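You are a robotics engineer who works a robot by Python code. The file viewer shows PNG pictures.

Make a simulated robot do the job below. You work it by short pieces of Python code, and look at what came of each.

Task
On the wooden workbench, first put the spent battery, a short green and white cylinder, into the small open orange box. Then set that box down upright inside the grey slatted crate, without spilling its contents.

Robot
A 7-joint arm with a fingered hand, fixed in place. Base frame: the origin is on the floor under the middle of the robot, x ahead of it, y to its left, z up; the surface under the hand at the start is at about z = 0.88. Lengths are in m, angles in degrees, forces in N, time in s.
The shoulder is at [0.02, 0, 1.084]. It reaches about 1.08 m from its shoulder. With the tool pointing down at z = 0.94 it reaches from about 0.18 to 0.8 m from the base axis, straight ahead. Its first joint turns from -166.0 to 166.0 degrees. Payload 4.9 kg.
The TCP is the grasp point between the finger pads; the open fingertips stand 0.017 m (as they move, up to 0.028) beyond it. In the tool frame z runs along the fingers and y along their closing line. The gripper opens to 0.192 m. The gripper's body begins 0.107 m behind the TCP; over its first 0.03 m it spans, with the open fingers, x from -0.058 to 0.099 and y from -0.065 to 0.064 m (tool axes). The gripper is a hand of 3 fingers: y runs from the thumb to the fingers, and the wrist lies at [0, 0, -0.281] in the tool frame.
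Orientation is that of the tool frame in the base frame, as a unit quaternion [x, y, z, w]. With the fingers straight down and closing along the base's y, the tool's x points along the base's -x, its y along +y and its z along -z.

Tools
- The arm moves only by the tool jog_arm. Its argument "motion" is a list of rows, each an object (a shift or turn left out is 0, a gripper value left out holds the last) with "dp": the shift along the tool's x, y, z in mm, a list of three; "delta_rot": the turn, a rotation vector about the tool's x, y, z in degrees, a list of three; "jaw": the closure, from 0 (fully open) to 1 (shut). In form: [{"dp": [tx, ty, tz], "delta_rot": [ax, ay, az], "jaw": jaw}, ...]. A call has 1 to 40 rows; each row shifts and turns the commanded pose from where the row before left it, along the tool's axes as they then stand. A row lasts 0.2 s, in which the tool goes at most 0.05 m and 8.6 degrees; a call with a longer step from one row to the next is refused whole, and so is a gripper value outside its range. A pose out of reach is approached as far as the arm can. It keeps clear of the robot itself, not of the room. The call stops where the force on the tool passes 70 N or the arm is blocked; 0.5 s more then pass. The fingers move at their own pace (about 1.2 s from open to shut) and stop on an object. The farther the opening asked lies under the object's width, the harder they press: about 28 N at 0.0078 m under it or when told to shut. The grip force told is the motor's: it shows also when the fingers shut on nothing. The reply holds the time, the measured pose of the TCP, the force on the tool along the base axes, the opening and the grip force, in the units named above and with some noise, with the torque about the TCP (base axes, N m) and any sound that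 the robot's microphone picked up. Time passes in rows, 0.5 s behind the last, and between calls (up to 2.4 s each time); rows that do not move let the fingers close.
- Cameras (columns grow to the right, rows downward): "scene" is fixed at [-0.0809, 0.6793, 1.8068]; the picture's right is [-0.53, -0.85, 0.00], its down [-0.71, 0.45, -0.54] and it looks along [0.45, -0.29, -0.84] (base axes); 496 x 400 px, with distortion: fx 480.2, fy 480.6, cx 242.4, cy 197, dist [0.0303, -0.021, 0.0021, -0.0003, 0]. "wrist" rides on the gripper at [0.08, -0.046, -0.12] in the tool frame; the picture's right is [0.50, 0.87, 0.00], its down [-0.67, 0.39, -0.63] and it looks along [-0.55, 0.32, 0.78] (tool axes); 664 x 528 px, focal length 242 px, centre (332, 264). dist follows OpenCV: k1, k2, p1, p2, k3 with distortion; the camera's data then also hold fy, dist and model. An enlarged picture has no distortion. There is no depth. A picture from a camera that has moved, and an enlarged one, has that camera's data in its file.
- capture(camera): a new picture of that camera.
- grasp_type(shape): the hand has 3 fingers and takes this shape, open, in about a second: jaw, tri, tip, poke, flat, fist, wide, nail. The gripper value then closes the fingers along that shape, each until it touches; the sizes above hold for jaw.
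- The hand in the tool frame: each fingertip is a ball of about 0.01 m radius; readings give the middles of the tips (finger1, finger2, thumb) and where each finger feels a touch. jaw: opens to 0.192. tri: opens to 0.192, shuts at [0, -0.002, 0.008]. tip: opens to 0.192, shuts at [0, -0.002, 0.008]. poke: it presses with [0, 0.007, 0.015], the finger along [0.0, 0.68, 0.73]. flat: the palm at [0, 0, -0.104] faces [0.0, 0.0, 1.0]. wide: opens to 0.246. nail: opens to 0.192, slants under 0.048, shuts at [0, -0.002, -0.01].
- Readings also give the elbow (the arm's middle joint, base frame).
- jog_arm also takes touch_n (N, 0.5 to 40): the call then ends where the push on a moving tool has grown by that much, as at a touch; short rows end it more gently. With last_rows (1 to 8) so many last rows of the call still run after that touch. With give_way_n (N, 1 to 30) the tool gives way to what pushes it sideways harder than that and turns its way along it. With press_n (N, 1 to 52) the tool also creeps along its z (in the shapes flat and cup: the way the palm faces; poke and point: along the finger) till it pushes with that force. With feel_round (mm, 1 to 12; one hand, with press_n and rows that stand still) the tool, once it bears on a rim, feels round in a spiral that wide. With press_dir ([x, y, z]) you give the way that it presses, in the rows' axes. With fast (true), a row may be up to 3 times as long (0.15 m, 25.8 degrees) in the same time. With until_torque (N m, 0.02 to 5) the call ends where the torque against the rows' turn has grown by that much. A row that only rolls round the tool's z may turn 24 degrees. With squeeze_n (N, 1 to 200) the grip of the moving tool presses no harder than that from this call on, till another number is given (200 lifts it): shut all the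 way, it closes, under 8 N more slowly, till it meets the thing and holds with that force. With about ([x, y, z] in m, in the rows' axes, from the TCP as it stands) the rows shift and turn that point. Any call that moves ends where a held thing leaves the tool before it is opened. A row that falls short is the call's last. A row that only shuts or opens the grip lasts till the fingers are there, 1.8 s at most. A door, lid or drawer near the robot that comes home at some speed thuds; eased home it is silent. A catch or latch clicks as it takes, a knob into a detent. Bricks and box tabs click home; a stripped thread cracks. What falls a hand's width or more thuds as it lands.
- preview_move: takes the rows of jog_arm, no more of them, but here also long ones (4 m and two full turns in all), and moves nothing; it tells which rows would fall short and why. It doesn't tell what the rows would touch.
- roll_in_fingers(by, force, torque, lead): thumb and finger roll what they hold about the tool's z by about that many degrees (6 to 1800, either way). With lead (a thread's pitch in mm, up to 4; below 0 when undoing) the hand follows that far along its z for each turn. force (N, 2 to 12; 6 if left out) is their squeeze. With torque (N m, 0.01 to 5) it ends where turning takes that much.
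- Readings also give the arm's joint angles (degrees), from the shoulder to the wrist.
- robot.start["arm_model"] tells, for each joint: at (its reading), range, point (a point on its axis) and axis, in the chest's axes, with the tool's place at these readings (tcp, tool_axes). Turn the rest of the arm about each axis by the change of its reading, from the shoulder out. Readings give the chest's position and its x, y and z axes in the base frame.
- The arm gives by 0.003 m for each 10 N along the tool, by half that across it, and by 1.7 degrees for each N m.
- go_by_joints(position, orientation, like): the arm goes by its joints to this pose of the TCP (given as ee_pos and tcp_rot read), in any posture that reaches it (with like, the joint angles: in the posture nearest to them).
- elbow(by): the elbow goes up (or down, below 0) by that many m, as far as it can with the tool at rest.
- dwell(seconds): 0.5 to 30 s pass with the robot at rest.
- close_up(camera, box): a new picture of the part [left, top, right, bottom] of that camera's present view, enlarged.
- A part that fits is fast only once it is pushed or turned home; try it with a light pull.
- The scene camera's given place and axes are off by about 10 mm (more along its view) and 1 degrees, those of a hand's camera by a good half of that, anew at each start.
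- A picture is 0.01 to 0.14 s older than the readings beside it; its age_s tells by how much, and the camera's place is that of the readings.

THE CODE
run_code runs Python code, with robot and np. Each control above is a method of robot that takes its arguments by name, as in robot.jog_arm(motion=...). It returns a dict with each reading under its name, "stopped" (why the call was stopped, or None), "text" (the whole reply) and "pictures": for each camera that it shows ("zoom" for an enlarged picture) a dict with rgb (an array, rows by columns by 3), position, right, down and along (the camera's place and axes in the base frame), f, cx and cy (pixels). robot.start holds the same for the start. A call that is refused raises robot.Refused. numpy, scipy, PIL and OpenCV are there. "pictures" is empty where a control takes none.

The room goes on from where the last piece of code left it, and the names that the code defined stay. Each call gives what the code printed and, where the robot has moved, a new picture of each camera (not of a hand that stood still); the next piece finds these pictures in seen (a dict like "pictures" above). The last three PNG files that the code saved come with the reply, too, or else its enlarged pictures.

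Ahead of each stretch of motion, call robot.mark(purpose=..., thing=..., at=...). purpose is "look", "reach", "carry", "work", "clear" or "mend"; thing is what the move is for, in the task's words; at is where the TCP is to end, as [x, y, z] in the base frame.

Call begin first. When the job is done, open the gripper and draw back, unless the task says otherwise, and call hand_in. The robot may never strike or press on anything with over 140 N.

Request:
begin()

```text
The code runs in /workdir/runs/start0.
clock: 0.0
ee_pos: [0.396, 0.2433, 1.2742]
tcp_rot: [0.0, 1.0, 0.001, -0.001]
ft_force: [0.7, 0.6, 0.4]
moment: [0.01, -0.02, 0.03]
width: 0.192
grip_force: 0.1
shape: jaw
fingertips: [[0.0901, 0.0532, 0.0085], [-0.0909, 0.0532, 0.0077], [-0.0001, -0.1056, 0.008]]
joint angles: [-41.7, -0.9, -0.2, 81.4, 0.0, 99.7, -48.4]
elbow: [0.0437, 0.0229, 1.4469]
chest position: [0.0015, -0.0, 1.0833]
chest axes: [[1.0, 0.0002, 0.0], [-0.0002, 1.0, -0.0001], [0.0, 0.0001, 1.0]]
at 0 s; pictures: scene, wrist
```

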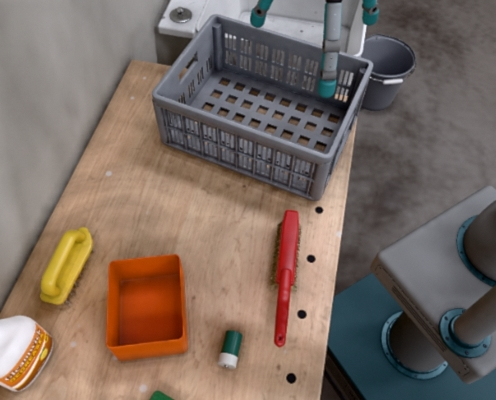

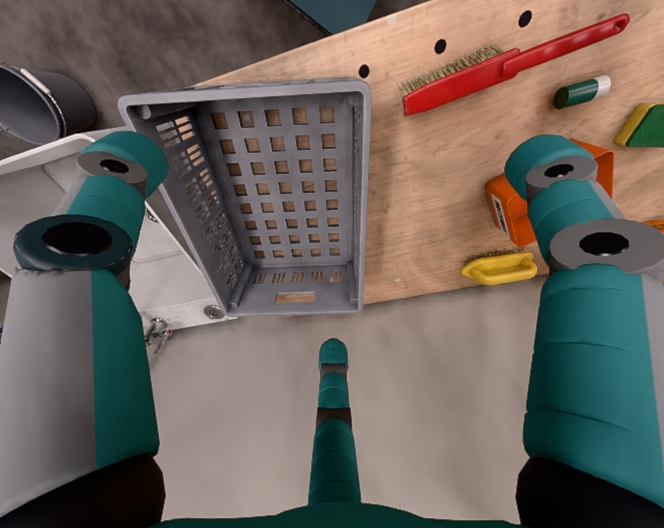

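```python
s=robot.start
for k,v in s.items():
    if k!='pictures': print(k, v)
for c,p in s['pictures'].items():
    print(c,{k:v for k,v in p.items() if k!='rgb'}, p['rgb'].shape)
from PIL import Image
z1=robot.close_up(camera='scene',box=[80,230,280,400])
z2=robot.close_up(camera='scene',box=[130,0,400,220])
z3=robot.close_up(camera='wrist',box=[460,40,664,290])
for z in (z1,z2,z3):
    print({k:v for k,v in z['pictures']['zoom'].items() if k!='rgb'}, z['pictures']['zoom']['rgb'].shape)
```

```text
stopped None
text clock: 0.0
ee_pos: [0.396, 0.2433, 1.2742]
tcp_rot: [0.0, 1.0, 0.001, -0.001]
ft_force: [0.7, 0.6, 0.4]
moment: [0.01, -0.02, 0.03]
width: 0.192
grip_force: 0.1
shape: jaw
fingertips: [[0.0901, 0.0532, 0.0085], [-0.0909, 0.0532, 0.0077], [-0.0001, -0.1056, 0.008]]
joint angles: [-41.7, -0.9, -0.2, 81.4, 0.0, 99.7, -48.4]
elbow: [0.0437, 0.0229, 1.4469]
chest position: [0.0015, -0.0, 1.0833]
chest axes: [[1.0, 0.0002, 0.0], [-0.0002, 1.0, -0.0001], [0.0, 0.0001, 1.0]]
clock 0.0
ee_pos [0.396, 0.2433, 1.2742]
tcp_rot [0.0, 1.0, 0.001, -0.001]
ft_force [0.7, 0.6, 0.4]
moment [0.01, -0.02, 0.03]
width 0.192
grip_force 0.1
shape jaw
fingertips [[0.0901, 0.0532, 0.0085], [-0.0909, 0.0532, 0.0077], [-0.0001, -0.1056, 0.008]]
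joint angles [-41.7, -0.9, -0.2, 81.4, 0.0, 99.7, -48.4]
elbow [0.0437, 0.0229, 1.4469]
chest position [0.0015, -0.0, 1.0833]
chest axes [[1.0, 0.0002, 0.0], [-0.0002, 1.0, -0.0001], [0.0, 0.0001, 1.0]]
arm_model {'at': [-41.66, -0.86, -0.23, 81.39, -0.01, 99.7, -48.35], 'range': [[-164.0, 164.0], [-84.0, 118.0], [-26.0, 95.0], [2.0, 147.0], [-164.0, 164.0], [-115.0, 115.0], [-172.0, 172.0]], 'point': [[0.02, -0.0001, -0.1732], [0.02, -0.0001, 0.0002], [0.0179, -0.0019, 0.1811], [0.045, 0.0222, 0.3627], [0.1392, 0.106, 0.4244], [0.3955, 0.2427, 0.4727], [0.3955, 0.2427, 0.4027]], 'axis': [[0.0, 0.0001, -1.0], [-0.6647, 0.7471, 0.0], [-0.6647, 0.7471, 0.0], [-0.6647, 0.7471, 0.0], [0.7364, 0.6552, 0.1686], [-0.6647, 0.7471, -0.0001], [0.0001, 0.0, -1.0]], 'slides': [False, False, False, False, False, False, False], 'tcp': [0.3956, 0.2427, 0.1916], 'tool_axes': [[-1.0, -0.0002, -0.0001], [-0.0002, 1.0, 0.0], [0.0001, 0.0, -1.0]]}
scene {'position': array([-0.0809,  0.6793,  1.8068]), 'right': array([-0.5315, -0.847 ,  0.    ]), 'down': array([-0.7146,  0.4485, -0.5368]), 'along': array([ 0.4547, -0.2853, -0.8437]), 'f': 480.2, 'cx': 242.4, 'cy': 197.0, 'fy': 480.6, 'dist': array([ 0.0303, -0.021 ,  0.0021, -0.0003,  0.    ]), 'model': 'radial', 'age_s': 0.055} (400, 496, 3)
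wrist {'position': array([0.3157, 0.1966, 1.3954]), 'right': array([-5.002e-01,  8.660e-01,  2.000e-04]), 'down': array([0.6718, 0.3879, 0.631 ]), 'along': array([ 0.5463,  0.3157, -0.7758]), 'f': 241.9, 'cx': 332.0, 'cy': 264.0, 'age_s': 0.026} (528, 664, 3)
{'position': array([-0.0809,  0.6793,  1.8068]), 'right': array([-0.5315, -0.847 ,  0.    ]), 'down': array([-0.7146,  0.4485, -0.5368]), 'along': array([ 0.4547, -0.2853, -0.8437]), 'f': 1122.8, 'cx': 393.0, 'cy': -76.6, 'age_s': 0.055} (394, 496, 3)
{'position': array([-0.0809,  0.6793,  1.8068]), 'right': array([-0.5315, -0.847 ,  0.    ]), 'down': array([-0.7146,  0.4485, -0.5368]), 'along': array([ 0.4547, -0.2853, -0.8437]), 'f': 863.0, 'cx': 207.5, 'cy': 352.9, 'age_s': 0.055} (394, 496, 3)
{'position': array([0.3157, 0.1966, 1.3954]), 'right': array([-5.002e-01,  8.660e-01,  2.000e-04]), 'down': array([0.6718, 0.3879, 0.631 ]), 'along': array([ 0.5463,  0.3157, -0.7758]), 'f': 511.0, 'cx': -37.2, 'cy': 473.1, 'age_s': 0.026} (528, 664, 3)
at 0 s; pictures: 002_zoom.png, 003_zoom.png, 004_zoom.png
```

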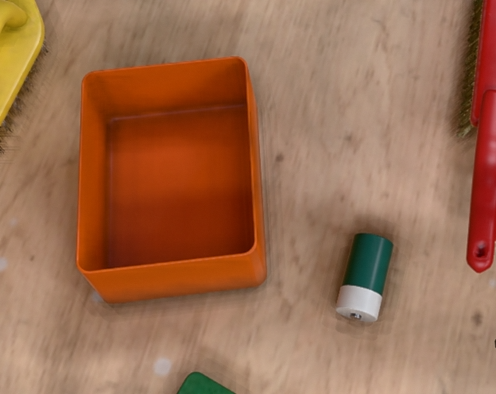

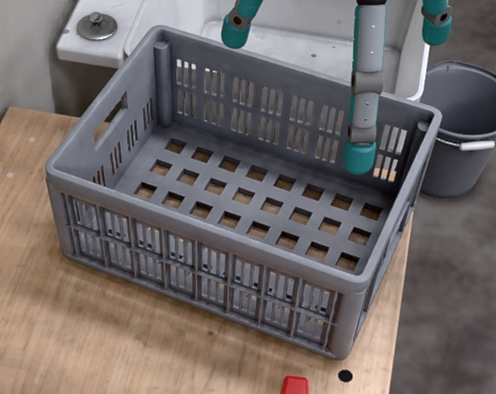

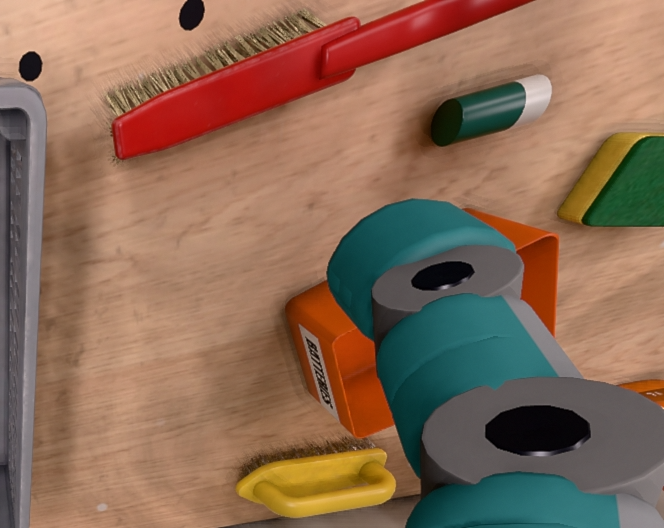

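```python
import cv2
from scipy.spatial.transform import Rotation as Rot
def ray(p,u,v):
    if 'dist' in p:
        K=np.array([[p['f'],0,p['cx']],[0,p.get('fy',p['f']),p['cy']],[0,0,1]])
        x,y=cv2.undistortPoints(np.array([[[u,v]]],float),K,np.array(p['dist']))[0,0]
    else:
        x=(u-p['cx'])/p['f']; y=(v-p['cy'])/p['f']
    d=np.array(p['along'])+x*np.array(p['right'])+y*np.array(p['down'])
    return np.array(p['position']),d/np.linalg.norm(d)
def onz(p,u,v,z):
    o,d=ray(p,u,v); return o+d*(z-o[2])/d[2]
def tri(*obs):
    A=np.zeros((3,3));b=np.zeros(3);rs=[]
    for p,u,v in obs:
        o,d=ray(p,u,v);M=np.eye(3)-np.outer(d,d);A+=M;b+=M@o;rs.append((o,M))
    X=np.linalg.solve(A,b)
    return X,[round(float(np.linalg.norm(M@(X-o))),4) for o,M in rs]
def proj(p,X):
    d=np.array(X)-p['position'];z=d@p['along'];x=d@p['right']/z;y=d@p['down']/z
    if 'dist' in p:
        k1,k2,p1,p2,k3=p['dist'];r2=x*x+y*y;k=1+k1*r2+k2*r2*r2+k3*r2**3
        x,y=x*k+2*p1*x*y+p2*(r2+2*x*x),y*k+p1*(r2+2*y*y)+2*p2*x*y
    return np.array([p['cx']+p['f']*x,p['cy']+p.get('fy',p['f'])*y])
np.set_printoptions(precision=4,suppress=True)
S0=s['pictures']['scene'];W0=s['pictures']['wrist']
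Z1=z1['pictures']['zoom'];Z2=z2['pictures']['zoom'];Z3=z3['pictures']['zoom']
Z4=robot.close_up(camera='wrist',box=[100,50,420,330])['pictures']['zoom']
Z5=robot.close_up(camera='scene',box=[90,245,200,370])['pictures']['zoom']
Z6=robot.close_up(camera='scene',box=[195,315,275,380])['pictures']['zoom']
# table holes
for a,b in [((319,210),(364,71)),((311,259),(440,46)),((302,314),(525,19))]:
    print(tri((S0,*a),(W0,*b)))
print('batt',tri((Z1,365,277),(Z3,492,110)))
```

```text
(array([0.2935, 0.244 , 0.8913]), [0.0003, 0.0003])
(array([0.2085, 0.3292, 0.8881]), [0.0008, 0.0008])
(array([0.1236, 0.4152, 0.889 ]), [0.0017, 0.0017])
batt (array([0.1357, 0.5704, 0.9064]), [0.0008, 0.0008])
at 0 s; pictures: 005_zoom.png, 006_zoom.png, 007_zoom.png
```

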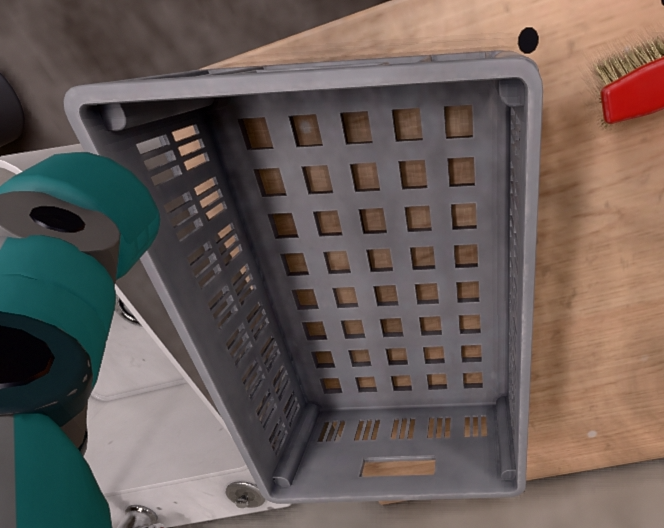

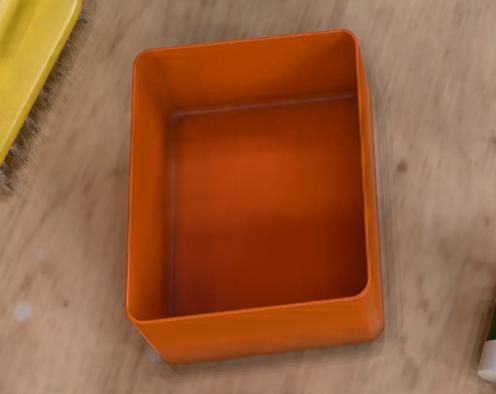

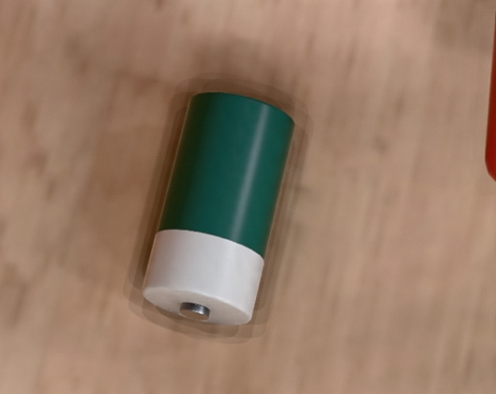

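```python
print('crate rim')
cr=[((437,108),(70,92)),((355,288),(537,58)),((48,172),(522,494)),((157,28),(268,500))]
for a,b in cr: print(tri((Z2,*a),(Z4,*b)))
print('box rim')
print(tri((Z5,137,53),(Z3,355,436)))
print(tri((Z5,353,32),(Z3,335,335)))
print(tri((Z5,366,294),(Z3,557,234)))
for z in (0.95,0.96,0.97,0.98):
    P=np.array([onz(Z5,*a,z) for a in [(134,52),(355,29),(369,297),(126,322)]])
    print(z,P[:,:2].round(3).tolist(),np.linalg.norm(P-np.roll(P,1,0),axis=1),P.mean(0))
for z in (0.88,0.888):
  print('box bottom', [onz(Z5,*a,z) for a in [(164,366),(385,338),(172,113)]])
print('batt ends', tri((Z6,195,309),(Z3,549,92)), tri((Z6,243,111),(Z3,446,123)))
for z in (0.897,0.905):
    print(onz(Z6,197,305,z),onz(Z6,243,113,z),onz(Z3,446,123,z), np.linalg.norm(onz(Z6,157,232,z)-onz(Z6,264,258,z)))
print('brush', tri((S0,279,342),(W0,624,19)),tri((S0,291,211),(W0,405,105)))
print('sponge',onz(S0,157,391,0.91),onz(W0,640,105,0.91),onz(W0,627,145,0.91))
print('yellow',onz(S0,88,230,0.9),onz(S0,55,302,0.9))
```

```text
crate rim
(array([0.4453, 0.0257, 1.1   ]), [0.0021, 0.0021])
(array([0.3083, 0.2411, 1.0518]), [0.004, 0.004])
(array([0.6357, 0.452 , 1.0604]), [0.0005, 0.0005])
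(array([0.8017, 0.206 , 1.0539]), [0.0021, 0.0021])
box rim
(array([0.3756, 0.6855, 0.975 ]), [0.002, 0.002])
(array([0.3179, 0.5701, 0.9775]), [0.0024, 0.0024])
(array([0.1786, 0.6395, 0.9789]), [0.0014, 0.0014])
0.95 [[0.393, 0.688], [0.335, 0.565], [0.184, 0.637], [0.244, 0.758]] [0.1653 0.1355 0.1669 0.1349] [0.2889 0.6619 0.95  ]
0.96 [[0.388, 0.687], [0.33, 0.567], [0.181, 0.637], [0.24, 0.757]] [0.1633 0.1339 0.1649 0.1334] [0.2846 0.6621 0.96  ]
0.97 [[0.382, 0.687], [0.325, 0.568], [0.178, 0.638], [0.236, 0.756]] [0.1614 0.1323 0.163  0.1318] [0.2802 0.6623 0.97  ]
0.98 [[0.377, 0.687], [0.32, 0.569], [0.175, 0.638], [0.232, 0.755]] [0.1595 0.1307 0.161  0.1302] [0.2759 0.6625 0.98  ]
box bottom [array([0.2342, 0.7557, 0.88  ]), array([0.179 , 0.6369, 0.88  ]), array([0.3787, 0.6849, 0.88  ])]
box bottom [array([0.2315, 0.755 , 0.888 ]), array([0.1767, 0.6373, 0.888 ]), array([0.3748, 0.6849, 0.888 ])]
batt ends (array([0.1116, 0.5919, 0.9129]), [0.0007, 0.0007]) (array([0.1576, 0.549 , 0.9045]), [0.0011, 0.0011])
[0.1163 0.5896 0.897 ] [0.1581 0.5477 0.897 ] [0.156  0.5551 0.897 ] 0.033403012190252865
[0.1145 0.5904 0.905 ] [0.156  0.5489 0.905 ] [0.1586 0.5493 0.905 ] 0.03310929478255662
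brush (array([0.0875, 0.4971, 0.9569]), [0.0007, 0.0007]) (array([0.2993, 0.3194, 0.9445]), [0.0014, 0.0014])
sponge [0.1413 0.7165 0.91  ] [0.0987 0.671  0.91  ] [0.1395 0.7245 0.91  ]
yellow [0.5127 0.6965 0.9   ] [0.397  0.8118 0.9   ]
at 0 s; pictures: none, as the robot has not moved
```

```python
def Rdown(ydeg):
    a=np.radians(ydeg); y=np.array([np.cos(a),np.sin(a),0]); z=np.array([0,0,-1.]); x=np.cross(y,z)
    return Rot.from_matrix(np.c_[x,y,z])
last=robot.start
def show(r):
    print('\n'.join(l for l in r['text'].split('\n') if not l.startswith('chest'))); print('stopped:',r['stopped'])
def rows_from(poses,p0,R0,jaws=None):
    rows=[];p=np.array(p0,float);R=R0
    for i,(q,Q) in enumerate(poses):
        row={'dp':(R.inv().apply(np.array(q)-p)*1000).round(3).tolist(),'delta_rot':np.degrees((R.inv()*Q).as_rotvec()).round(4).tolist()}
        if jaws is not None and jaws[i] is not None: row['jaw']=float(jaws[i])
        rows.append(row);p=np.array(q);R=Q
    return rows
def ease(n):
    t=np.arange(1,n+1)/n; return 0.5-0.5*np.cos(np.pi*t)
def cur(): return np.array(last['ee_pos']),Rot.from_quat(last['tcp_rot'])
def line(p1,R1,n,j0=None,j1=None,start=None):
    p0,R0=cur() if start is None else start
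    rv=(R0.inv()*R1).as_rotvec();e=ease(n)
    poses=[(p0+(np.array(p1)-p0)*t,R0*Rot.from_rotvec(rv*t)) for t in e]
    jaws=None if j1 is None else [j0+(j1-j0)*t for t in e]
    return rows_from(poses,p0,R0,jaws)
def go(rows,**k):
    global last
    last=robot.jog_arm(motion=rows,**k); show(last); return last
tgt=[0.143,0.577,1.05]
rows=line(tgt,Rdown(45),17,0,0.55)
print(max(np.linalg.norm(r['dp']) for r in rows))
print(robot.preview_move(motion=rows)['text'])
robot.mark(purpose='reach',thing='spent battery',at=tgt)
go(rows)
```

```text
43.827878627649774
every row is in reach
fingertips at the last pose, as now bent (base frame): [[0.116, 0.678, 1.042], [0.245, 0.549, 1.042], [0.068, 0.501, 1.042]]
clock: 3.9
ee_pos: [0.1429, 0.576, 1.0493]
tcp_rot: [0.383, 0.924, -0.001, 0.0]
ft_force: [-0.1, -0.1, 1.2]
moment: [0.0, 0.04, 0.01]
width: 0.086
grip_force: 0.1
shape: jaw
fingertips: [[0.0464, 0.0263, 0.0073], [-0.0454, 0.0257, 0.0071], [-0.0002, -0.0529, 0.0086]]
joint angles: [-84.6, 16.8, 9.6, 78.5, 0.0, 75.2, 39.6]
elbow: [0.0371, 0.1655, 1.406]
joints allow a turn about the tool's z of: [130.0, -210.0]
stopped: None
at 4 s; pictures: scene, wrist
```

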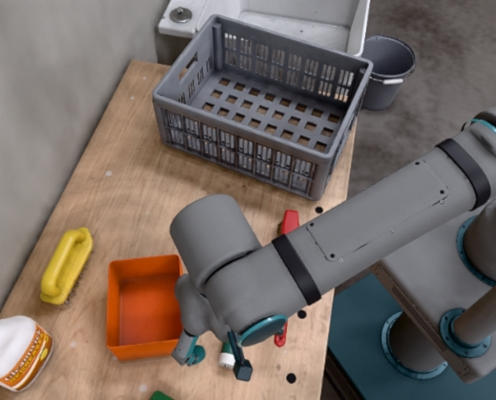

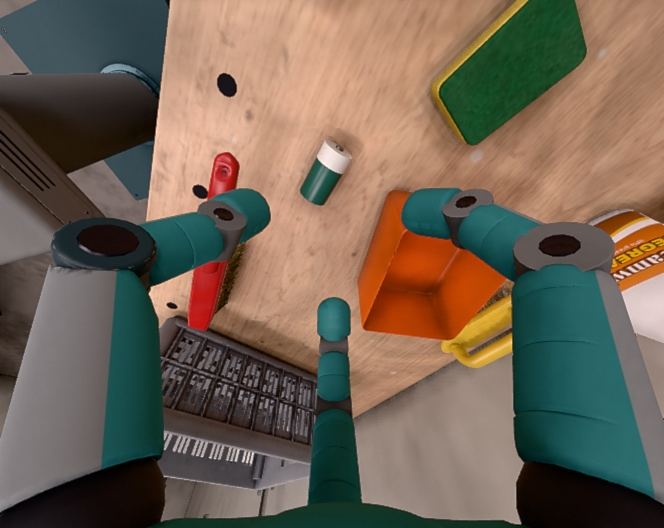

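```python
W1=seen['wrist'];S1=seen['scene']
print({k:v for k,v in W1.items() if k!='rgb'})
A1=robot.close_up(camera='wrist',box=[180,110,400,280])['pictures']['zoom']
A2=robot.close_up(camera='wrist',box=[340,170,540,350])['pictures']['zoom']
A3=robot.close_up(camera='scene',box=[150,260,310,400])['pictures']['zoom']
p,R=cur()
for t in last['fingertips']: print(proj(W1,p+R.apply(t)),proj(A3,p+R.apply(t)))
print('hole',tri((S0,291,378),(W1,227,85)),tri((S0,302,314),(W1,200,191),(W0,525,19)),tri((W1,200,191),(W0,525,19)))
```

```text
{'position': array([0.0548, 0.5984, 1.1681]), 'right': array([ 0.2586,  0.966 , -0.0019]), 'down': array([ 0.7479, -0.1989,  0.6332]), 'along': array([ 0.6113, -0.1652, -0.7739]), 'f': 241.9, 'cx': 332.0, 'cy': 264.0, 'age_s': 0.055}
[415.0026 210.7406] [161.0517 250.8657]
[333.1431 303.8644] [204.1956  96.9076]
[254.7813 210.7865] [318.7124 201.7027]
hole (array([0.0403, 0.4962, 0.8727]), [0.0023, 0.0023]) (array([0.1242, 0.4153, 0.8894]), [0.0023, 0.0013, 0.0011]) (array([0.1253, 0.4159, 0.89  ]), [0.0001, 0.0001])
at 4 s; pictures: 011_zoom.png, 012_zoom.png, 013_zoom.png
```

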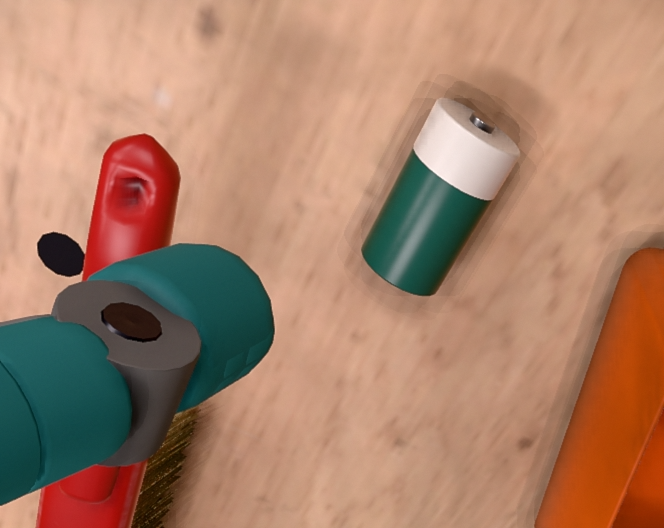

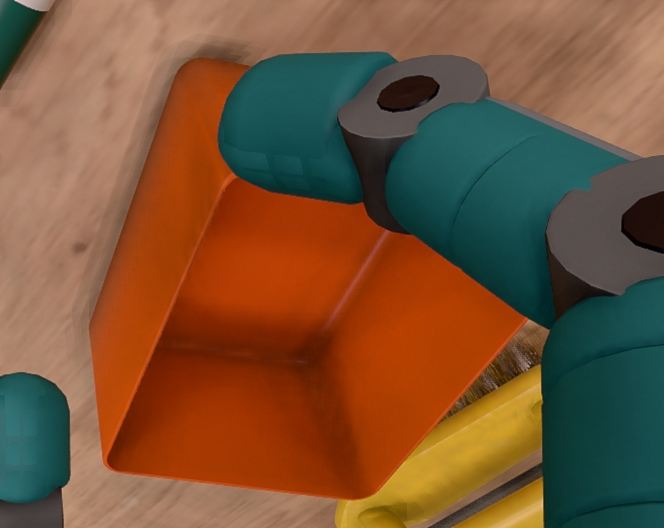

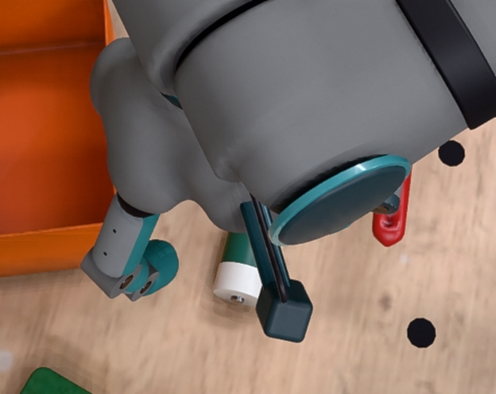

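```python
print('nub',tri((Z6,195,309),(A1,482,123)))
print('green end',tri((Z3,446,123),(Z6,243,111),(A1,402,262)))
print('brush hole',tri((A1,130,190),(Z1,481,252)), tri((A1,130,190),(W0,620,21)))
print('brush tip',tri((A1,143,137),(Z1,479,270)))
print('box',tri((A2,108,467),(Z5,353,32),(Z3,335,335)),tri((A2,366,497),(Z5,137,53),(Z3,355,436)),tri((A2,231,178),(Z5,366,294),(Z3,557,234)))
print('box wrist only',tri((A2,108,467),(Z3,335,335)),tri((A2,366,497),(Z3,355,436)),tri((A2,231,178),(Z3,557,234)))
print('box bottom',tri((A2,190,60),(Z5,383,337)),tri((A2,91,328),(Z3,288,303)))
for z in (0.9,0.903,0.906):
    a=onz(A1,363,251,z);b=onz(A1,436,292,z);c=onz(A1,434,103,z);d=onz(A1,519,155,z)
    print(z,(a+b)/2,(c+d)/2,np.linalg.norm(a-b),np.linalg.norm(c-d),(a+b+c+d)/4)
# knuckles in tool frame
def tool_ray(u,v):
    o,d=ray(W1,u,v);return R.inv().apply(o-p),R.inv().apply(d)
rad=np.array([np.cos(np.radians(30)),np.sin(np.radians(30)),0]);nn=np.array([0.5,-np.cos(np.radians(30)),0])
for name,(u,v) in dict(j3=(463,201),j2=(559,245),j2out=(613,260),j2o2=(600,235),j3o=(487,195),j1=(590,490)).items():
    o,d=tool_ray(u,v)
    for off in (0.010,0.012):
        X=o+d*(off-o@nn)/(d@nn);print(name,off,'r',round(X@rad,4),'z',round(X[2],4))
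```

```text
nub (array([0.1182, 0.5896, 0.8967]), [0.0027, 0.0027])
green end (array([0.1578, 0.5486, 0.9052]), [0.0011, 0.0012, 0.0006])
brush hole (array([0.0936, 0.4934, 0.9633]), [0.0026, 0.0026]) (array([0.0949, 0.4915, 0.9623]), [0.0019, 0.0019])
brush tip (array([0.0843, 0.5001, 0.9542]), [0.0019, 0.0019])
box (array([0.3179, 0.5696, 0.9792]), [0.0011, 0.0022, 0.0029]) (array([0.3754, 0.6833, 0.9769]), [0.0023, 0.003, 0.002]) (array([0.1797, 0.6359, 0.9818]), [0.0043, 0.0043, 0.0015])
box wrist only (array([0.3168, 0.5685, 0.9797]), [0.0018, 0.0018]) (array([0.3735, 0.6803, 0.9786]), [0.0003, 0.0003]) (array([0.181 , 0.6326, 0.9847]), [0.0014, 0.0014])
box bottom (array([0.1759, 0.6368, 0.902 ]), [0.0026, 0.0026]) (array([0.3172, 0.5703, 0.8944]), [0.0012, 0.0012])
0.9 [0.1638 0.5452 0.9   ] [0.1216 0.5866 0.9   ] 0.03213108824408773 0.03376234026632186 [0.1427 0.5659 0.9   ]
0.903 [0.1626 0.5458 0.903 ] [0.1208 0.5867 0.903 ] 0.03177154604068502 0.0333845445900855 [0.1417 0.5662 0.903 ]
0.906 [0.1614 0.5464 0.906 ] [0.1201 0.5868 0.906 ] 0.03141200383728235 0.03300674891384916 [0.1407 0.5666 0.906 ]
j3 0.01 r 0.0715 z -0.0176
j3 0.012 r 0.0707 z -0.0205
j2 0.01 r 0.0822 z -0.0595
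j2 0.012 r 0.0811 z -0.0612
j2out 0.01 r 0.0875 z -0.07
j2out 0.012 r 0.0863 z -0.0714
j2o2 0.01 r 0.0911 z -0.061
j2o2 0.012 r 0.0898 z -0.0627
j3o 0.01 r 0.08 z -0.0209
j3o 0.012 r 0.079 z -0.0237
j1 0.01 r 0.0543 z -0.1114
j1 0.012 r 0.054 z -0.1116
at 4 s; pictures: none, as the robot has not moved
```

```python
B=np.array([0.1410,0.5666,0.905])
Rg=Rdown(45.6)*Rot.from_rotvec([np.radians(7),0,0])
print(Rg.as_matrix())
# body must lean toward +y (away from the brush): tool z points toward -y
assert Rg.apply([0,0,1])@np.array([1,1,0])<0
G=B-Rg.apply([0,-0.009,0.011])
pre=G-Rg.apply([0,0,0.04])
print(G,pre)
robot.mark(purpose='reach',thing='spent battery',at=G.tolist())
go(line(pre,Rg,8,0.55,0.615))
```

```text
[[-0.7145  0.6944 -0.0853]
 [ 0.6997  0.7091 -0.0871]
 [ 0.     -0.1219 -0.9925]]
[0.1482 0.5739 0.9148] [0.1516 0.5774 0.9545]
clock: 5.8
ee_pos: [0.1534, 0.5791, 0.9543]
tcp_rot: [0.378, 0.924, -0.056, -0.02]
ft_force: [-0.6, -0.4, 0.3]
moment: [-0.02, 0.0, 0.0]
width: 0.0748
grip_force: 0.0
shape: jaw
fingertips: [[0.0414, 0.0249, 0.0086], [-0.0401, 0.0226, 0.0078], [-0.0009, -0.0475, 0.0063]]
joint angles: [-81.9, 25.0, 12.4, 75.8, 4.0, 72.5, 35.0]
elbow: [0.0504, 0.2167, 1.3666]
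joints allow a turn about the tool's z of: [130.0, -200.0]
stopped: None
at 6 s; pictures: scene, wrist
```

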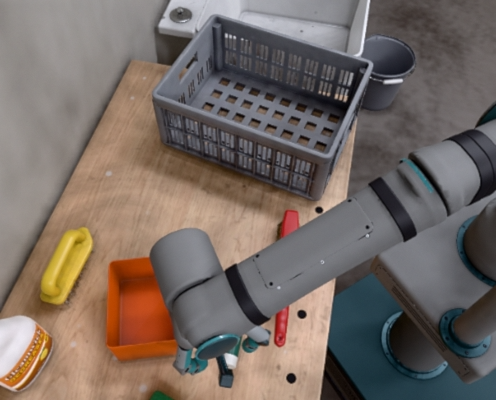

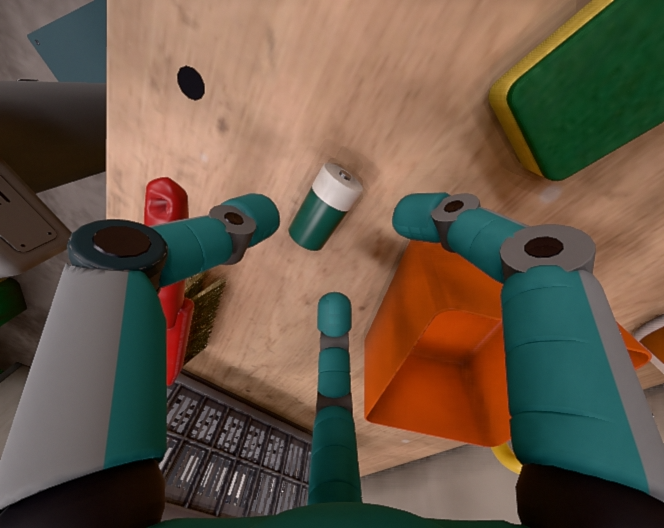

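```python
W2=seen['wrist'];S2=seen['scene']
p2,R2=cur()
B1=robot.close_up(camera='wrist',box=[260,140,410,260])['pictures']['zoom']
B2=robot.close_up(camera='scene',box=[160,300,300,400])['pictures']['zoom']
print('hole',tri((W1,227,85),(W2,191,83)),tri((W1,227,85),(W2,191,83),(S0,291,378)))
print('brush hole',tri((A1,130,190),(W2,160,204)))
print('box',tri((A2,108,467),(W2,367,419),(Z3,335,335)),tri((A2,366,497),(W2,493,447),(Z3,355,436)),tri((A2,231,178),(W2,441,312),(Z3,557,234)))
for t in last['fingertips']: print(proj(W2,p2+R2.apply(t)))
```

```text
hole (array([0.0417, 0.4976, 0.881 ]), [0.0006, 0.0006]) (array([0.0403, 0.4973, 0.8782]), [0.002, 0.0009, 0.0028])
brush hole (array([0.0978, 0.4889, 0.9552]), [0.0, 0.0])
box (array([0.3172, 0.5702, 0.9788]), [0.0019, 0.0022, 0.0026]) (array([0.3735, 0.6811, 0.9787]), [0.0006, 0.0014, 0.001]) (array([0.1807, 0.6342, 0.9828]), [0.0023, 0.0017, 0.0016])
[405.262  218.1327]
[332.6219 299.4062]
[262.4764 220.6609]
at 6 s; pictures: 016_zoom.png, 017_zoom.png
```

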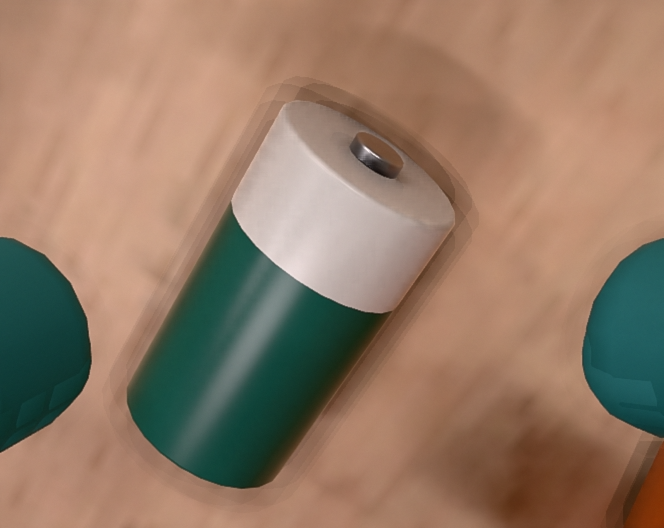

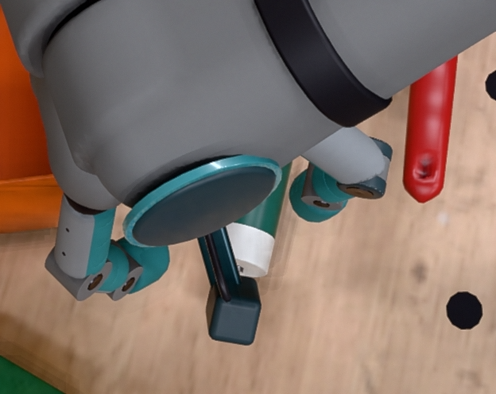

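```python
from scipy.optimize import least_squares
pts={'A1':(A1,dict(side=[(363,248),(388,199),(413,151),(424,125),(436,290),(464,244),(491,200),(506,176)],g=[(372,271),(395,287),(418,295)],band=[(430,172),(455,190),(478,199)],nub=(483,122))),
     'B1':(B1,dict(side=[(130,388),(180,298),(232,203),(258,152),(275,478),(332,396),(391,312),(424,264)],g=[(140,432),(175,465),(225,486)],band=[(250,243),(300,283),(355,310)],nub=(379,152)))}
def res(v,fixr=None):
    c=v[:3];a=np.array([np.cos(v[3]),np.sin(v[3]),0]);r=v[4];L=v[5];sb=v[6];out=[]
    for P,D in pts.values():
        for uv in D['side']:
            o,d=ray(P,*uv);n=np.cross(d,a);n/=np.linalg.norm(n);out.append(abs((o-c)@n)-r)
        for key,sx in (('g',L/2),('band',sb)):
            for uv in D[key]:
                o,d=ray(P,*uv);cc=c+a*sx;X=o+d*((cc-o)@a)/(d@a);out.append((np.linalg.norm(X-cc)-r)*abs(d@a))
        o,d=ray(P,*D['nub']);X=c-a*(L/2+0.002);out+=list((X-o)-d*((X-o)@d))
    return np.array(out)
f=least_squares(res,[0.141,0.5666,0.905,-0.78,0.0165,0.058,-0.01]);print(f.x,np.degrees(f.x[3]),np.std(f.fun))
print('table',f.x[2]-f.x[4])
print('in tool',R2.inv().apply(f.x[:3]-p2))
print(tri((A1,483,122),(B1,379,152)))
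```

```text
[ 0.1451  0.5657  0.8912 -0.7869  0.017   0.0624 -0.0126] -45.087965766013 0.0005234463470841813
table 0.874266033481284
in tool [-0.0031 -0.0078  0.0645]
(array([0.1255, 0.5882, 0.8765]), [0.0001, 0.0001])
at 6 s; pictures: none, as the robot has not moved
```

```python
def blob(P,u,v,h=18):
    im=P['rgb'].astype(float).sum(2)/3
    u0,v0=max(int(u)-h,0),max(int(v)-h,0);sub=im[v0:int(v)+h+1,u0:int(u)+h+1]
    m=(sub<75).astype(np.uint8);n,lab=cv2.connectedComponents(m);l=lab[int(v)-v0,int(u)-u0]
    yy,xx=np.nonzero(lab==l);return (xx.mean()+u0,yy.mean()+v0)
H={'h1':[(S0,319,210),(W0,364,71),(W1,172,305)],'h2':[(S0,311,259),(W0,440,46)],'h3':[(S0,302,314),(W0,525,19),(W1,199,191)],'h4':[(S0,291,378),(W1,227,85),(W2,191,83)]}
H={k:[(P,*blob(P,u,v)) for P,u,v in o] for k,o in H.items()}
for k,o in H.items(): print(k,[(round(u,1),round(v,1)) for _,u,v in o],tri(*o))
H['h1']=H['h1'][:2]
F={'b1':[(A2,108,467),(Z5,353,32),(Z3,335,335),(W2,367,419)],'b2':[(A2,366,497),(Z5,137,53),(Z3,355,436),(W2,493,447)],'b3':[(A2,231,178),(Z5,366,294),(Z3,557,234),(W2,441,312)],
   'nub':[(Z6,195,311),(A1,483,122),(B1,379,152)],'bh':[(A1,130,190),(Z1,481,252),(W2,160,204),(B2,425,168)]}
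def isS(P): return abs(P['position'][2]-1.8068)<1e-3
def adj(P,v):
    e=v[:6] if isS(P) else v[6:12]
    M=np.c_[P['right'],P['down'],P['along']];M2=M@Rot.from_rotvec(e[3:]).as_matrix()
    Q=dict(P);Q['position']=P['position']+M@e[:3];Q['right'],Q['down'],Q['along']=M2.T;return Q
def bres(v):
    out=list(v[:3]/[0.008,0.008,0.015])+list(v[3:6]/0.015)+list(v[6:9]/0.004)+list(v[9:12]/0.008)
    zt=v[12];i=13
    for k,o in H.items():
        X=np.r_[v[i:i+2],zt];i+=2
        for P,u,w in o: out+=list((proj(adj(P,v),X)-[u,w])/0.8)
    for k,o in F.items():
        X=v[i:i+3];i+=3
        for P,u,w in o: out+=list((proj(adj(P,v),X)-[u,w])/(P['f']/242*1.0 if not isS(P) else P['f']/480*1.0))
    c=v[i:i+3];yaw,r,L,sb=v[i+3:i+7];a=np.array([np.cos(yaw),np.sin(yaw),0]);c=c.copy()
    out.append((c[2]-r-zt)/0.0005)
    for P,D in list(pts.values())+[(Z6,dict(side=[(190,100),(157,232),(143,288),(295,125),(264,258),(252,312)],g=[(215,92),(260,100)],band=[(185,231),(230,241)],nub=(195,311))),(Z3,dict(side=[(455,98),(520,82),(440,146),(515,126)],g=[],band=[],nub=None))]:
        P=adj(P,v);sg=0.0005 if not isS(P) and P['position'][2]<1.3 else 0.001
        for uv in D['side']:
            o,d=ray(P,*uv);n=np.cross(d,a);n/=np.linalg.norm(n);out.append((abs((o-c)@n)-r)/sg)
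        for key,sx in (('g',L/2),('band',sb)):
            for uv in D[key]:
                o,d=ray(P,*uv);cc=c+a*sx;X=o+d*((cc-o)@a)/(d@a);out.append((np.linalg.norm(X-cc)-r)*abs(d@a)/sg)
        if D['nub']:
            o,d=ray(P,*D['nub']);X=c-a*(L/2+0.002);out+=list(((X-o)-d*((X-o)@d))/sg)
    return np.array(out)
v0=np.r_[np.zeros(12),0.885,np.concatenate([tri(*o)[0][:2] for o in H.values()]),np.concatenate([tri(*o)[0] for o in F.values()]),0.141,0.566,0.9,-0.78,0.0165,0.06,-0.012]
bf=least_squares(bres,v0,x_scale=0.01);V=bf.x
sd=np.sqrt(np.diag(np.linalg.inv(bf.jac.T@bf.jac)))
print('cams',V[:12]);print('table',V[12],sd[12]);print(V[13:21].reshape(-1,2));print(V[21:36].reshape(-1,3));print('batt',V[36:],sd[36:],np.std(bf.fun))
for t in last['fingertips']: print(proj(adj(W2,V),p2+R2.apply(t)))
```

```text
h1 [(np.float64(318.8), np.float64(209.6)), (np.float64(363.6), np.float64(71.0)), (np.float64(171.5), np.float64(305.5))] (array([0.2945, 0.2435, 0.8888]), [0.0012, 0.0006, 0.0009])
h2 [(np.float64(310.6), np.float64(258.2)), (np.float64(439.9), np.float64(46.1))] (array([0.2094, 0.3291, 0.8899]), [0.0002, 0.0002])
h3 [(np.float64(301.5), np.float64(313.7)), (np.float64(524.7), np.float64(18.5)), (np.float64(200.0), np.float64(191.4))] (array([0.1246, 0.4151, 0.8893]), [0.0015, 0.0003, 0.0013])
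h4 [(np.float64(290.8), np.float64(377.7)), (np.float64(226.5), np.float64(84.6)), (np.float64(190.6), np.float64(82.6))] (array([0.0404, 0.4978, 0.88  ]), [0.0025, 0.0018, 0.0007])
cams [-0.0011  0.0029  0.0201 -0.0066  0.0095  0.008  -0.0054 -0.0095  0.0042
  0.0076  0.0044  0.0063]
table 0.8780886300403717 0.0028937130213511275
[[0.2872 0.2388]
 [0.2026 0.3251]
 [0.1176 0.4127]
 [0.0341 0.4983]]
[[0.3129 0.5664 0.9677]
 [0.3696 0.6779 0.9686]
 [0.1745 0.6312 0.972 ]
 [0.1126 0.5872 0.8884]
 [0.0893 0.4895 0.9501]]
batt [ 0.1332  0.5652  0.8941 -0.7927  0.016   0.0587 -0.0119] [0.002  0.0024 0.0029 0.0071 0.0001 0.0005 0.0003] 0.6549811330191183
[415.4578 234.7486]
[339.0886 314.7571]
[268.6409 238.369 ]
at 6 s; pictures: none, as the robot has not moved
```

```python
tipw=[p2+R2.apply(t) for t in last['fingertips']]
def bres2(v):
    e=np.mean([proj(adj(W2,v),X)-proj(W2,X) for X in tipw],0)
    return np.r_[bres(v),(e-[1.5,1.0])/[0.7,1.0]]
bf=least_squares(bres2,v0,x_scale=0.01);V=bf.x
sd=np.sqrt(np.diag(np.linalg.inv(bf.jac.T@bf.jac)))
print('cams',V[:12]);print('table',V[12],sd[12]);print(V[13:21].reshape(-1,2));print(V[21:36].reshape(-1,3));print('batt',V[36:],sd[36:],np.std(bf.fun))
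for r_ in (0.016,0.0165,0.017):
  for key in ('A1','B1'):
    keep=pts;pts={key:(adj(keep[key][0],V),keep[key][1])}
    f=least_squares(lambda w:res(np.r_[w[:4],r_,w[4:]]),[0.141,0.5666,0.905,-0.78,0.058,-0.01]);pts=keep
    print(r_,key,f.x,'table',round(f.x[2]-r_,4))
```

```text
cams [-0.003  -0.      0.0256 -0.0049  0.0058  0.0095 -0.0022 -0.0014  0.0037
  0.0058  0.0052  0.0048]
table 0.8854351746546943 0.002591376228752446
[[0.2918 0.2448]
 [0.2075 0.3304]
 [0.1235 0.4164]
 [0.0419 0.5011]]
[[0.3166 0.5693 0.975 ]
 [0.3727 0.6793 0.9758]
 [0.179  0.6327 0.9799]
 [0.1213 0.5886 0.8878]
 [0.0967 0.4911 0.9547]]
batt [ 0.1399  0.5673  0.901  -0.791   0.0158  0.0583 -0.0118] [0.0015 0.0008 0.0026 0.0058 0.0001 0.0005 0.0003] 0.8598386102175304
0.016 A1 [ 0.1411  0.5662  0.8972 -0.7907  0.0591 -0.0118] table 0.8812
0.016 B1 [ 0.1398  0.568   0.901  -0.7875  0.0583 -0.0119] table 0.885
0.0165 A1 [ 0.1438  0.5653  0.8889 -0.7907  0.0611 -0.0122] table 0.8724
0.0165 B1 [ 0.1419  0.5668  0.8956 -0.7875  0.0602 -0.0122] table 0.8791
0.017 A1 [ 0.1464  0.5644  0.8805 -0.7907  0.063  -0.0125] table 0.8635
0.017 B1 [ 0.1439  0.5655  0.8902 -0.7875  0.062  -0.0126] table 0.8732
at 6 s; pictures: none, as the robot has not moved
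```

```python
B=np.array([0.1410,0.5672,0.898])
Rg=Rdown(44.9)*Rot.from_rotvec([np.radians(7),0,0])
G=B-Rg.apply([0,-0.009,0.0105]);print(G)
robot.mark(purpose='reach',thing='spent battery',at=G.tolist())
go(line(G,Rg,6),touch_n=4)
```

```text
[0.1482 0.5744 0.9073]
clock: 8.4
ee_pos: [0.1473, 0.572, 0.9082]
tcp_rot: [0.382, 0.922, -0.056, -0.025]
ft_force: [0.4, -0.1, -0.2]
moment: [-0.01, 0.0, -0.01]
width: 0.0748
grip_force: 0.1
shape: jaw
fingertips: [[0.0414, 0.0249, 0.0086], [-0.0401, 0.0226, 0.0078], [-0.0009, -0.0475, 0.0063]]
joint angles: [-82.1, 25.5, 15.0, 78.2, 4.7, 66.8, 35.0]
elbow: [0.0515, 0.2226, 1.36]
joints allow a turn about the tool's z of: [130.0, -200.0]
stopped: None
at 8 s; pictures: scene, wrist
```

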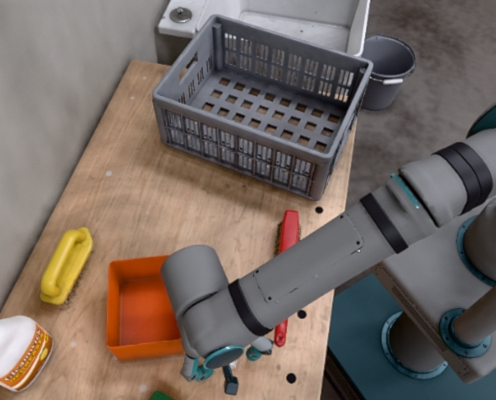

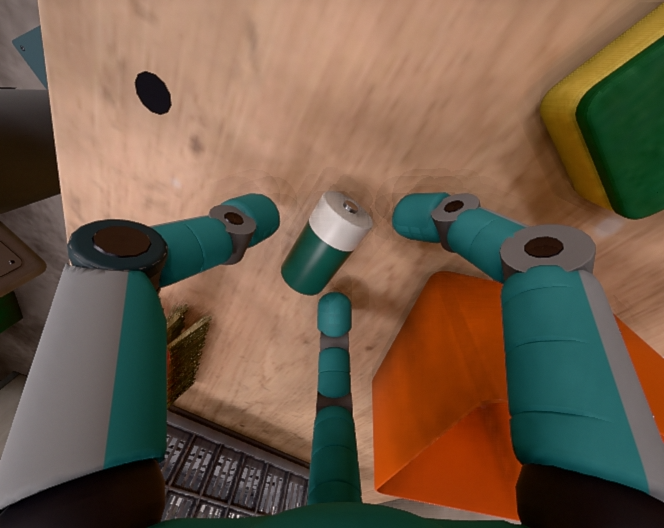

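```python
W3=seen['wrist'];p3,R3=cur()
C1=robot.close_up(camera='wrist',box=[230,170,430,330])['pictures']['zoom']
print('hole',tri((W1,*blob(W1,227,85)),(W2,*blob(W2,191,83)),(W3,*blob(W3,153,92,28))),tri((W2,*blob(W2,191,83)),(W3,*blob(W3,153,92,28))))
im=C1['rgb'].copy()
def drawcyl(im,P,c,a,r,L,col):
    a=np.array(a);e1=np.cross(a,[0,0,1.]);e1/=np.linalg.norm(e1);e2=np.cross(a,e1)
    for sx in(-L/2,L/2):
        q=np.array([proj(P,c+a*sx+r*(np.cos(t)*e1+np.sin(t)*e2)) for t in np.linspace(0,2*np.pi,40)])
        cv2.polylines(im,[q.round().astype(np.int32)],True,col,1)
drawcyl(im,adj(C1,V),B,[0.707,-0.707,0],0.0162,0.059,(0,0,255))
Image.fromarray(im).save('ov.png')
```

```text
hole (array([0.0413, 0.4994, 0.8857]), [0.0011, 0.001, 0.0012]) (array([0.0428, 0.5068, 0.8965]), [0.0007, 0.0007])
at 8 s; pictures: ov.png
```

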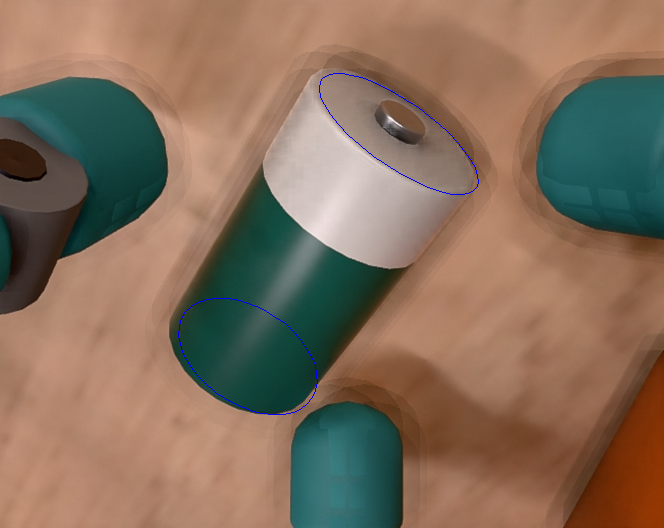

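```python
go([{'jaw':1.0}],squeeze_n=10)
```

```text
clock: 10.1
ee_pos: [0.1475, 0.5721, 0.9085]
tcp_rot: [0.382, 0.922, -0.056, -0.024]
ft_force: [0.5, 1.0, -0.3]
mean force: [-0.03, 0.04, 0.36]
moment: [-0.02, -0.02, 0.0]
width: 0.0414
grip_force: 7.5
shape: jaw
fingertips: [[0.0273, 0.0162, 0.0072], [-0.023, 0.0141, 0.0078], [0.0004, -0.0339, 0.0076]]
touch: [[0.0268, 0.0065, 0.0086], [-0.0221, 0.0059, 0.0106], [0.0004, -0.0257, 0.0101]]
joint angles: [-82.1, 25.5, 15.0, 78.2, 4.6, 66.9, 35.0]
elbow: [0.0515, 0.2226, 1.36]
joints allow a turn about the tool's z of: [130.0, -200.0]
stopped: None
at 10 s; pictures: scene, wrist
```

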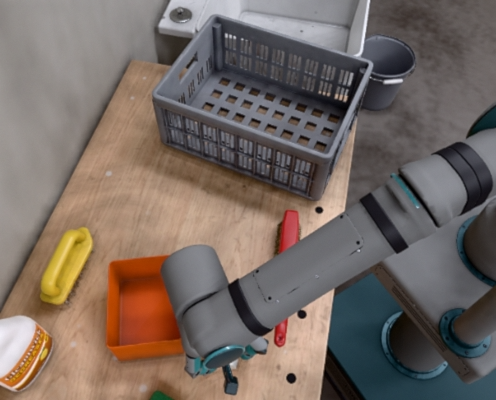

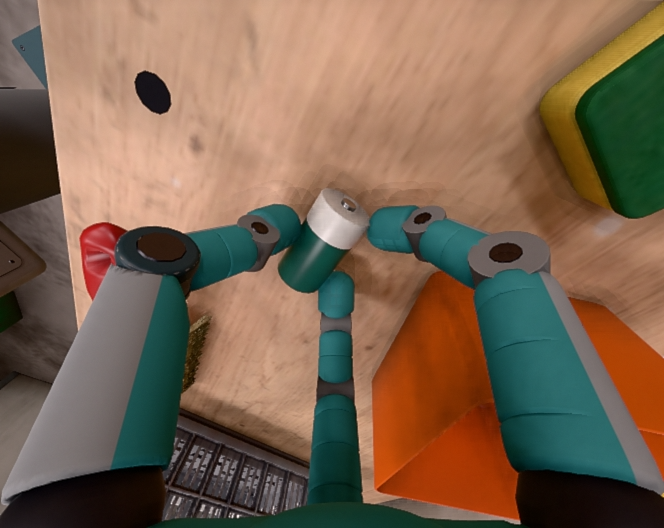

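```python
W4=seen['wrist'];p4,R4=cur()
def fj(P,p,R,u,v,which,off=0.0115):
    o,d=ray(P,u,v);o=R.inv().apply(o-p);d=R.inv().apply(d)
    if which==1: rad=np.array([.866,.5,0]);nn=np.array([.5,-.866,0])
    else: rad=np.array([0,-1.,0]);nn=np.array([1.,0,0])
    X=o+d*(off-o@nn)/(d@nn);return np.array([X@rad,X[2]])
p0_,R0_=np.array(s['ee_pos']),Rot.from_quat(s['tcp_rot'])
print('open',fj(W0,p0_,R0_,559,169,1),fj(W0,p0_,R0_,604,243,1),fj(W0,p0_,R0_,114,165,0),fj(W0,p0_,R0_,78,238,0))
print('held f1',fj(W4,p4,R4,423,217,1),fj(W4,p4,R4,504,252,1),'outer',fj(W4,p4,R4,440,210,1),fj(W4,p4,R4,535,238,1),fj(W4,p4,R4,550,262,1),fj(W4,p4,R4,643,483,1))
print('held th',fj(W4,p4,R4,259,228,0),fj(W4,p4,R4,160,245,0),'outer',fj(W4,p4,R4,242,219,0),fj(W4,p4,R4,130,232,0),fj(W4,p4,R4,116,255,0),fj(W4,p4,R4,3,498,0))
rim=np.array([onz(adj(Z5,V),*a,0.977) for a in [(134,52),(355,29),(369,297),(126,322)]]);print(rim,np.linalg.norm(rim-np.roll(rim,1,0),axis=1),rim.mean(0))
D1=robot.close_up(camera='wrist',box=[230,170,560,330])['pictures']['zoom']
```

```text
open [ 0.106  -0.0269] [ 0.0919 -0.0664] [ 0.1061 -0.0228] [ 0.0904 -0.0632]
held f1 [ 0.0565 -0.0163] [ 0.0722 -0.0549] outer [ 0.0643 -0.0169] [ 0.0818 -0.0539] [ 0.0794 -0.0647] [ 0.0639 -0.1115]
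held th [ 0.047  -0.0184] [ 0.0735 -0.052 ] outer [ 0.0555 -0.0175] [ 0.0829 -0.0513] [ 0.0803 -0.0621] [ 0.0646 -0.1131]
[[0.3753 0.6795 0.977 ]
 [0.319  0.5651 0.977 ]
 [0.1781 0.634  0.977 ]
 [0.2355 0.7474 0.977 ]] [0.1553 0.1275 0.1568 0.1271] [0.277  0.6565 0.977 ]
at 10 s; pictures: 023_zoom.png
```

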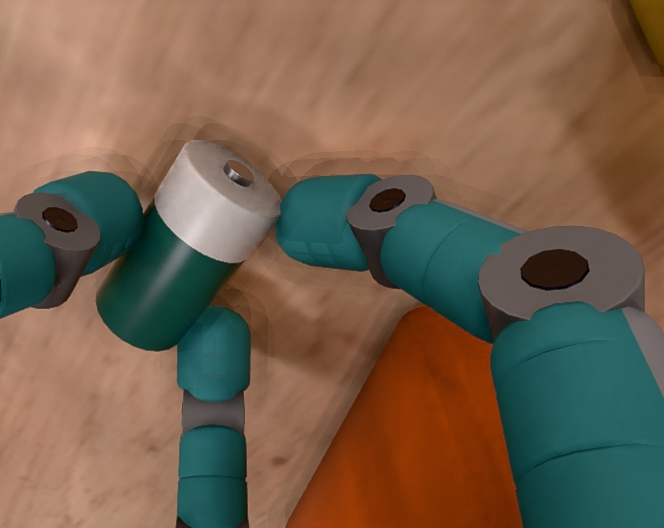

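```python
from scipy.optimize import minimize
def handpts(extra=0.0):
    # centre line (r,z) and in-plane radius
    ch=[(0.033+extra,0.008,0.011),(0.053+extra*0.9,-0.017,0.010),(0.073+extra*0.55,-0.054,0.012),(0.052,-0.112,0.013)]
    P=[]
    for ang in (30,150,270):
        rad=np.array([np.cos(np.radians(ang)),np.sin(np.radians(ang)),0]);tn=np.array([-rad[1],rad[0],0])
        for a,b in zip(ch[:-1],ch[1:]):
            for t in np.linspace(0,1,8):
                r,z,w=np.array(a)*(1-t)+np.array(b)*t
                for th in np.linspace(0,2*np.pi,8,endpoint=False):
                    for sgn in(-1,1):
                        P.append(rad*(r+w*np.cos(th))+np.array([0,0,z+w*np.sin(th)])+tn*sgn*0.011)
    return np.array(P)
HP=handpts(0.007)
hx,hy,zr=0.0765,0.062,0.092
def clear(P):
    dx=np.abs(P[:,0])-hx;dy=np.abs(P[:,1])-hy;dz=P[:,2]-zr
    m=np.maximum(dx,dy)
    inside=m<0
    return np.where(dz>0,np.where(inside,np.hypot(m,dz),dz),np.where(inside,-m,np.maximum(-m,dz))).min()
bc=np.array([0,-0.0097,0.012])
from scipy.optimize import differential_evolution
def pose(v): return Rdown(v[0])*Rot.from_rotvec(np.radians([v[1],v[2],0]))
def low(v):
    R_=pose(v);c=R_.apply(bc)+v[3:6];a=R_.apply([1,0,0]);return c[2]-0.03*abs(a[2])-0.016*np.sqrt(1-a[2]**2),c[2]-0.016
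def cost(v,mg=0.004):
    c=clear(pose(v).apply(HP)+v[3:6]);l=low(v);return 0.5*(l[0]+l[1])+20*max(0,mg-c)+20*max(0,0.002-l[0])
for yr in ((-20,20),(20,70),(70,110)):
  for tl in (0.01,15,30):
    o=differential_evolution(cost,[yr,(-tl,tl),(-tl,tl),(-.04,.04),(-.04,.04),(0.02,0.12)],seed=1,maxiter=90,popsize=12,polish=False,tol=1e-3)
    print(yr,tl,o.x,np.round(low(o.x),4))
```

```text
(-20, 20) 0.01 [19.9718 -0.0005  0.0075  0.0001 -0.0081  0.0849] [0.0569 0.0569]
(-20, 20) 15 [ 19.9139 -14.8806   7.5957   0.0136  -0.0014   0.0788] [0.0451 0.0488]
(-20, 20) 30 [ 19.5057 -18.3101   2.952    0.0198  -0.0046   0.0781] [0.0462 0.0477]
(20, 70) 0.01 [29.9947  0.0062 -0.0017 -0.0019 -0.0132  0.074 ] [0.046 0.046]
(20, 70) 15 [29.7261 -9.0663 13.2703  0.0007 -0.0005  0.072 ] [0.0366 0.043 ]
(20, 70) 30 [29.9497 -5.6223 10.6155 -0.0014 -0.0035  0.0719] [0.0379 0.0432]
(70, 110) 0.01 [89.9935 -0.0054  0.0068 -0.0005  0.0132  0.074 ] [0.046 0.046]
(70, 110) 15 [ 93.6815   3.917  -12.5389   0.0146   0.011    0.0735] [0.0403 0.0465]
(70, 110) 30 [90.7922  3.991  -2.8852  0.0003  0.0102  0.0717] [0.043  0.0445]
at 10 s; pictures: none, as the robot has not moved
```

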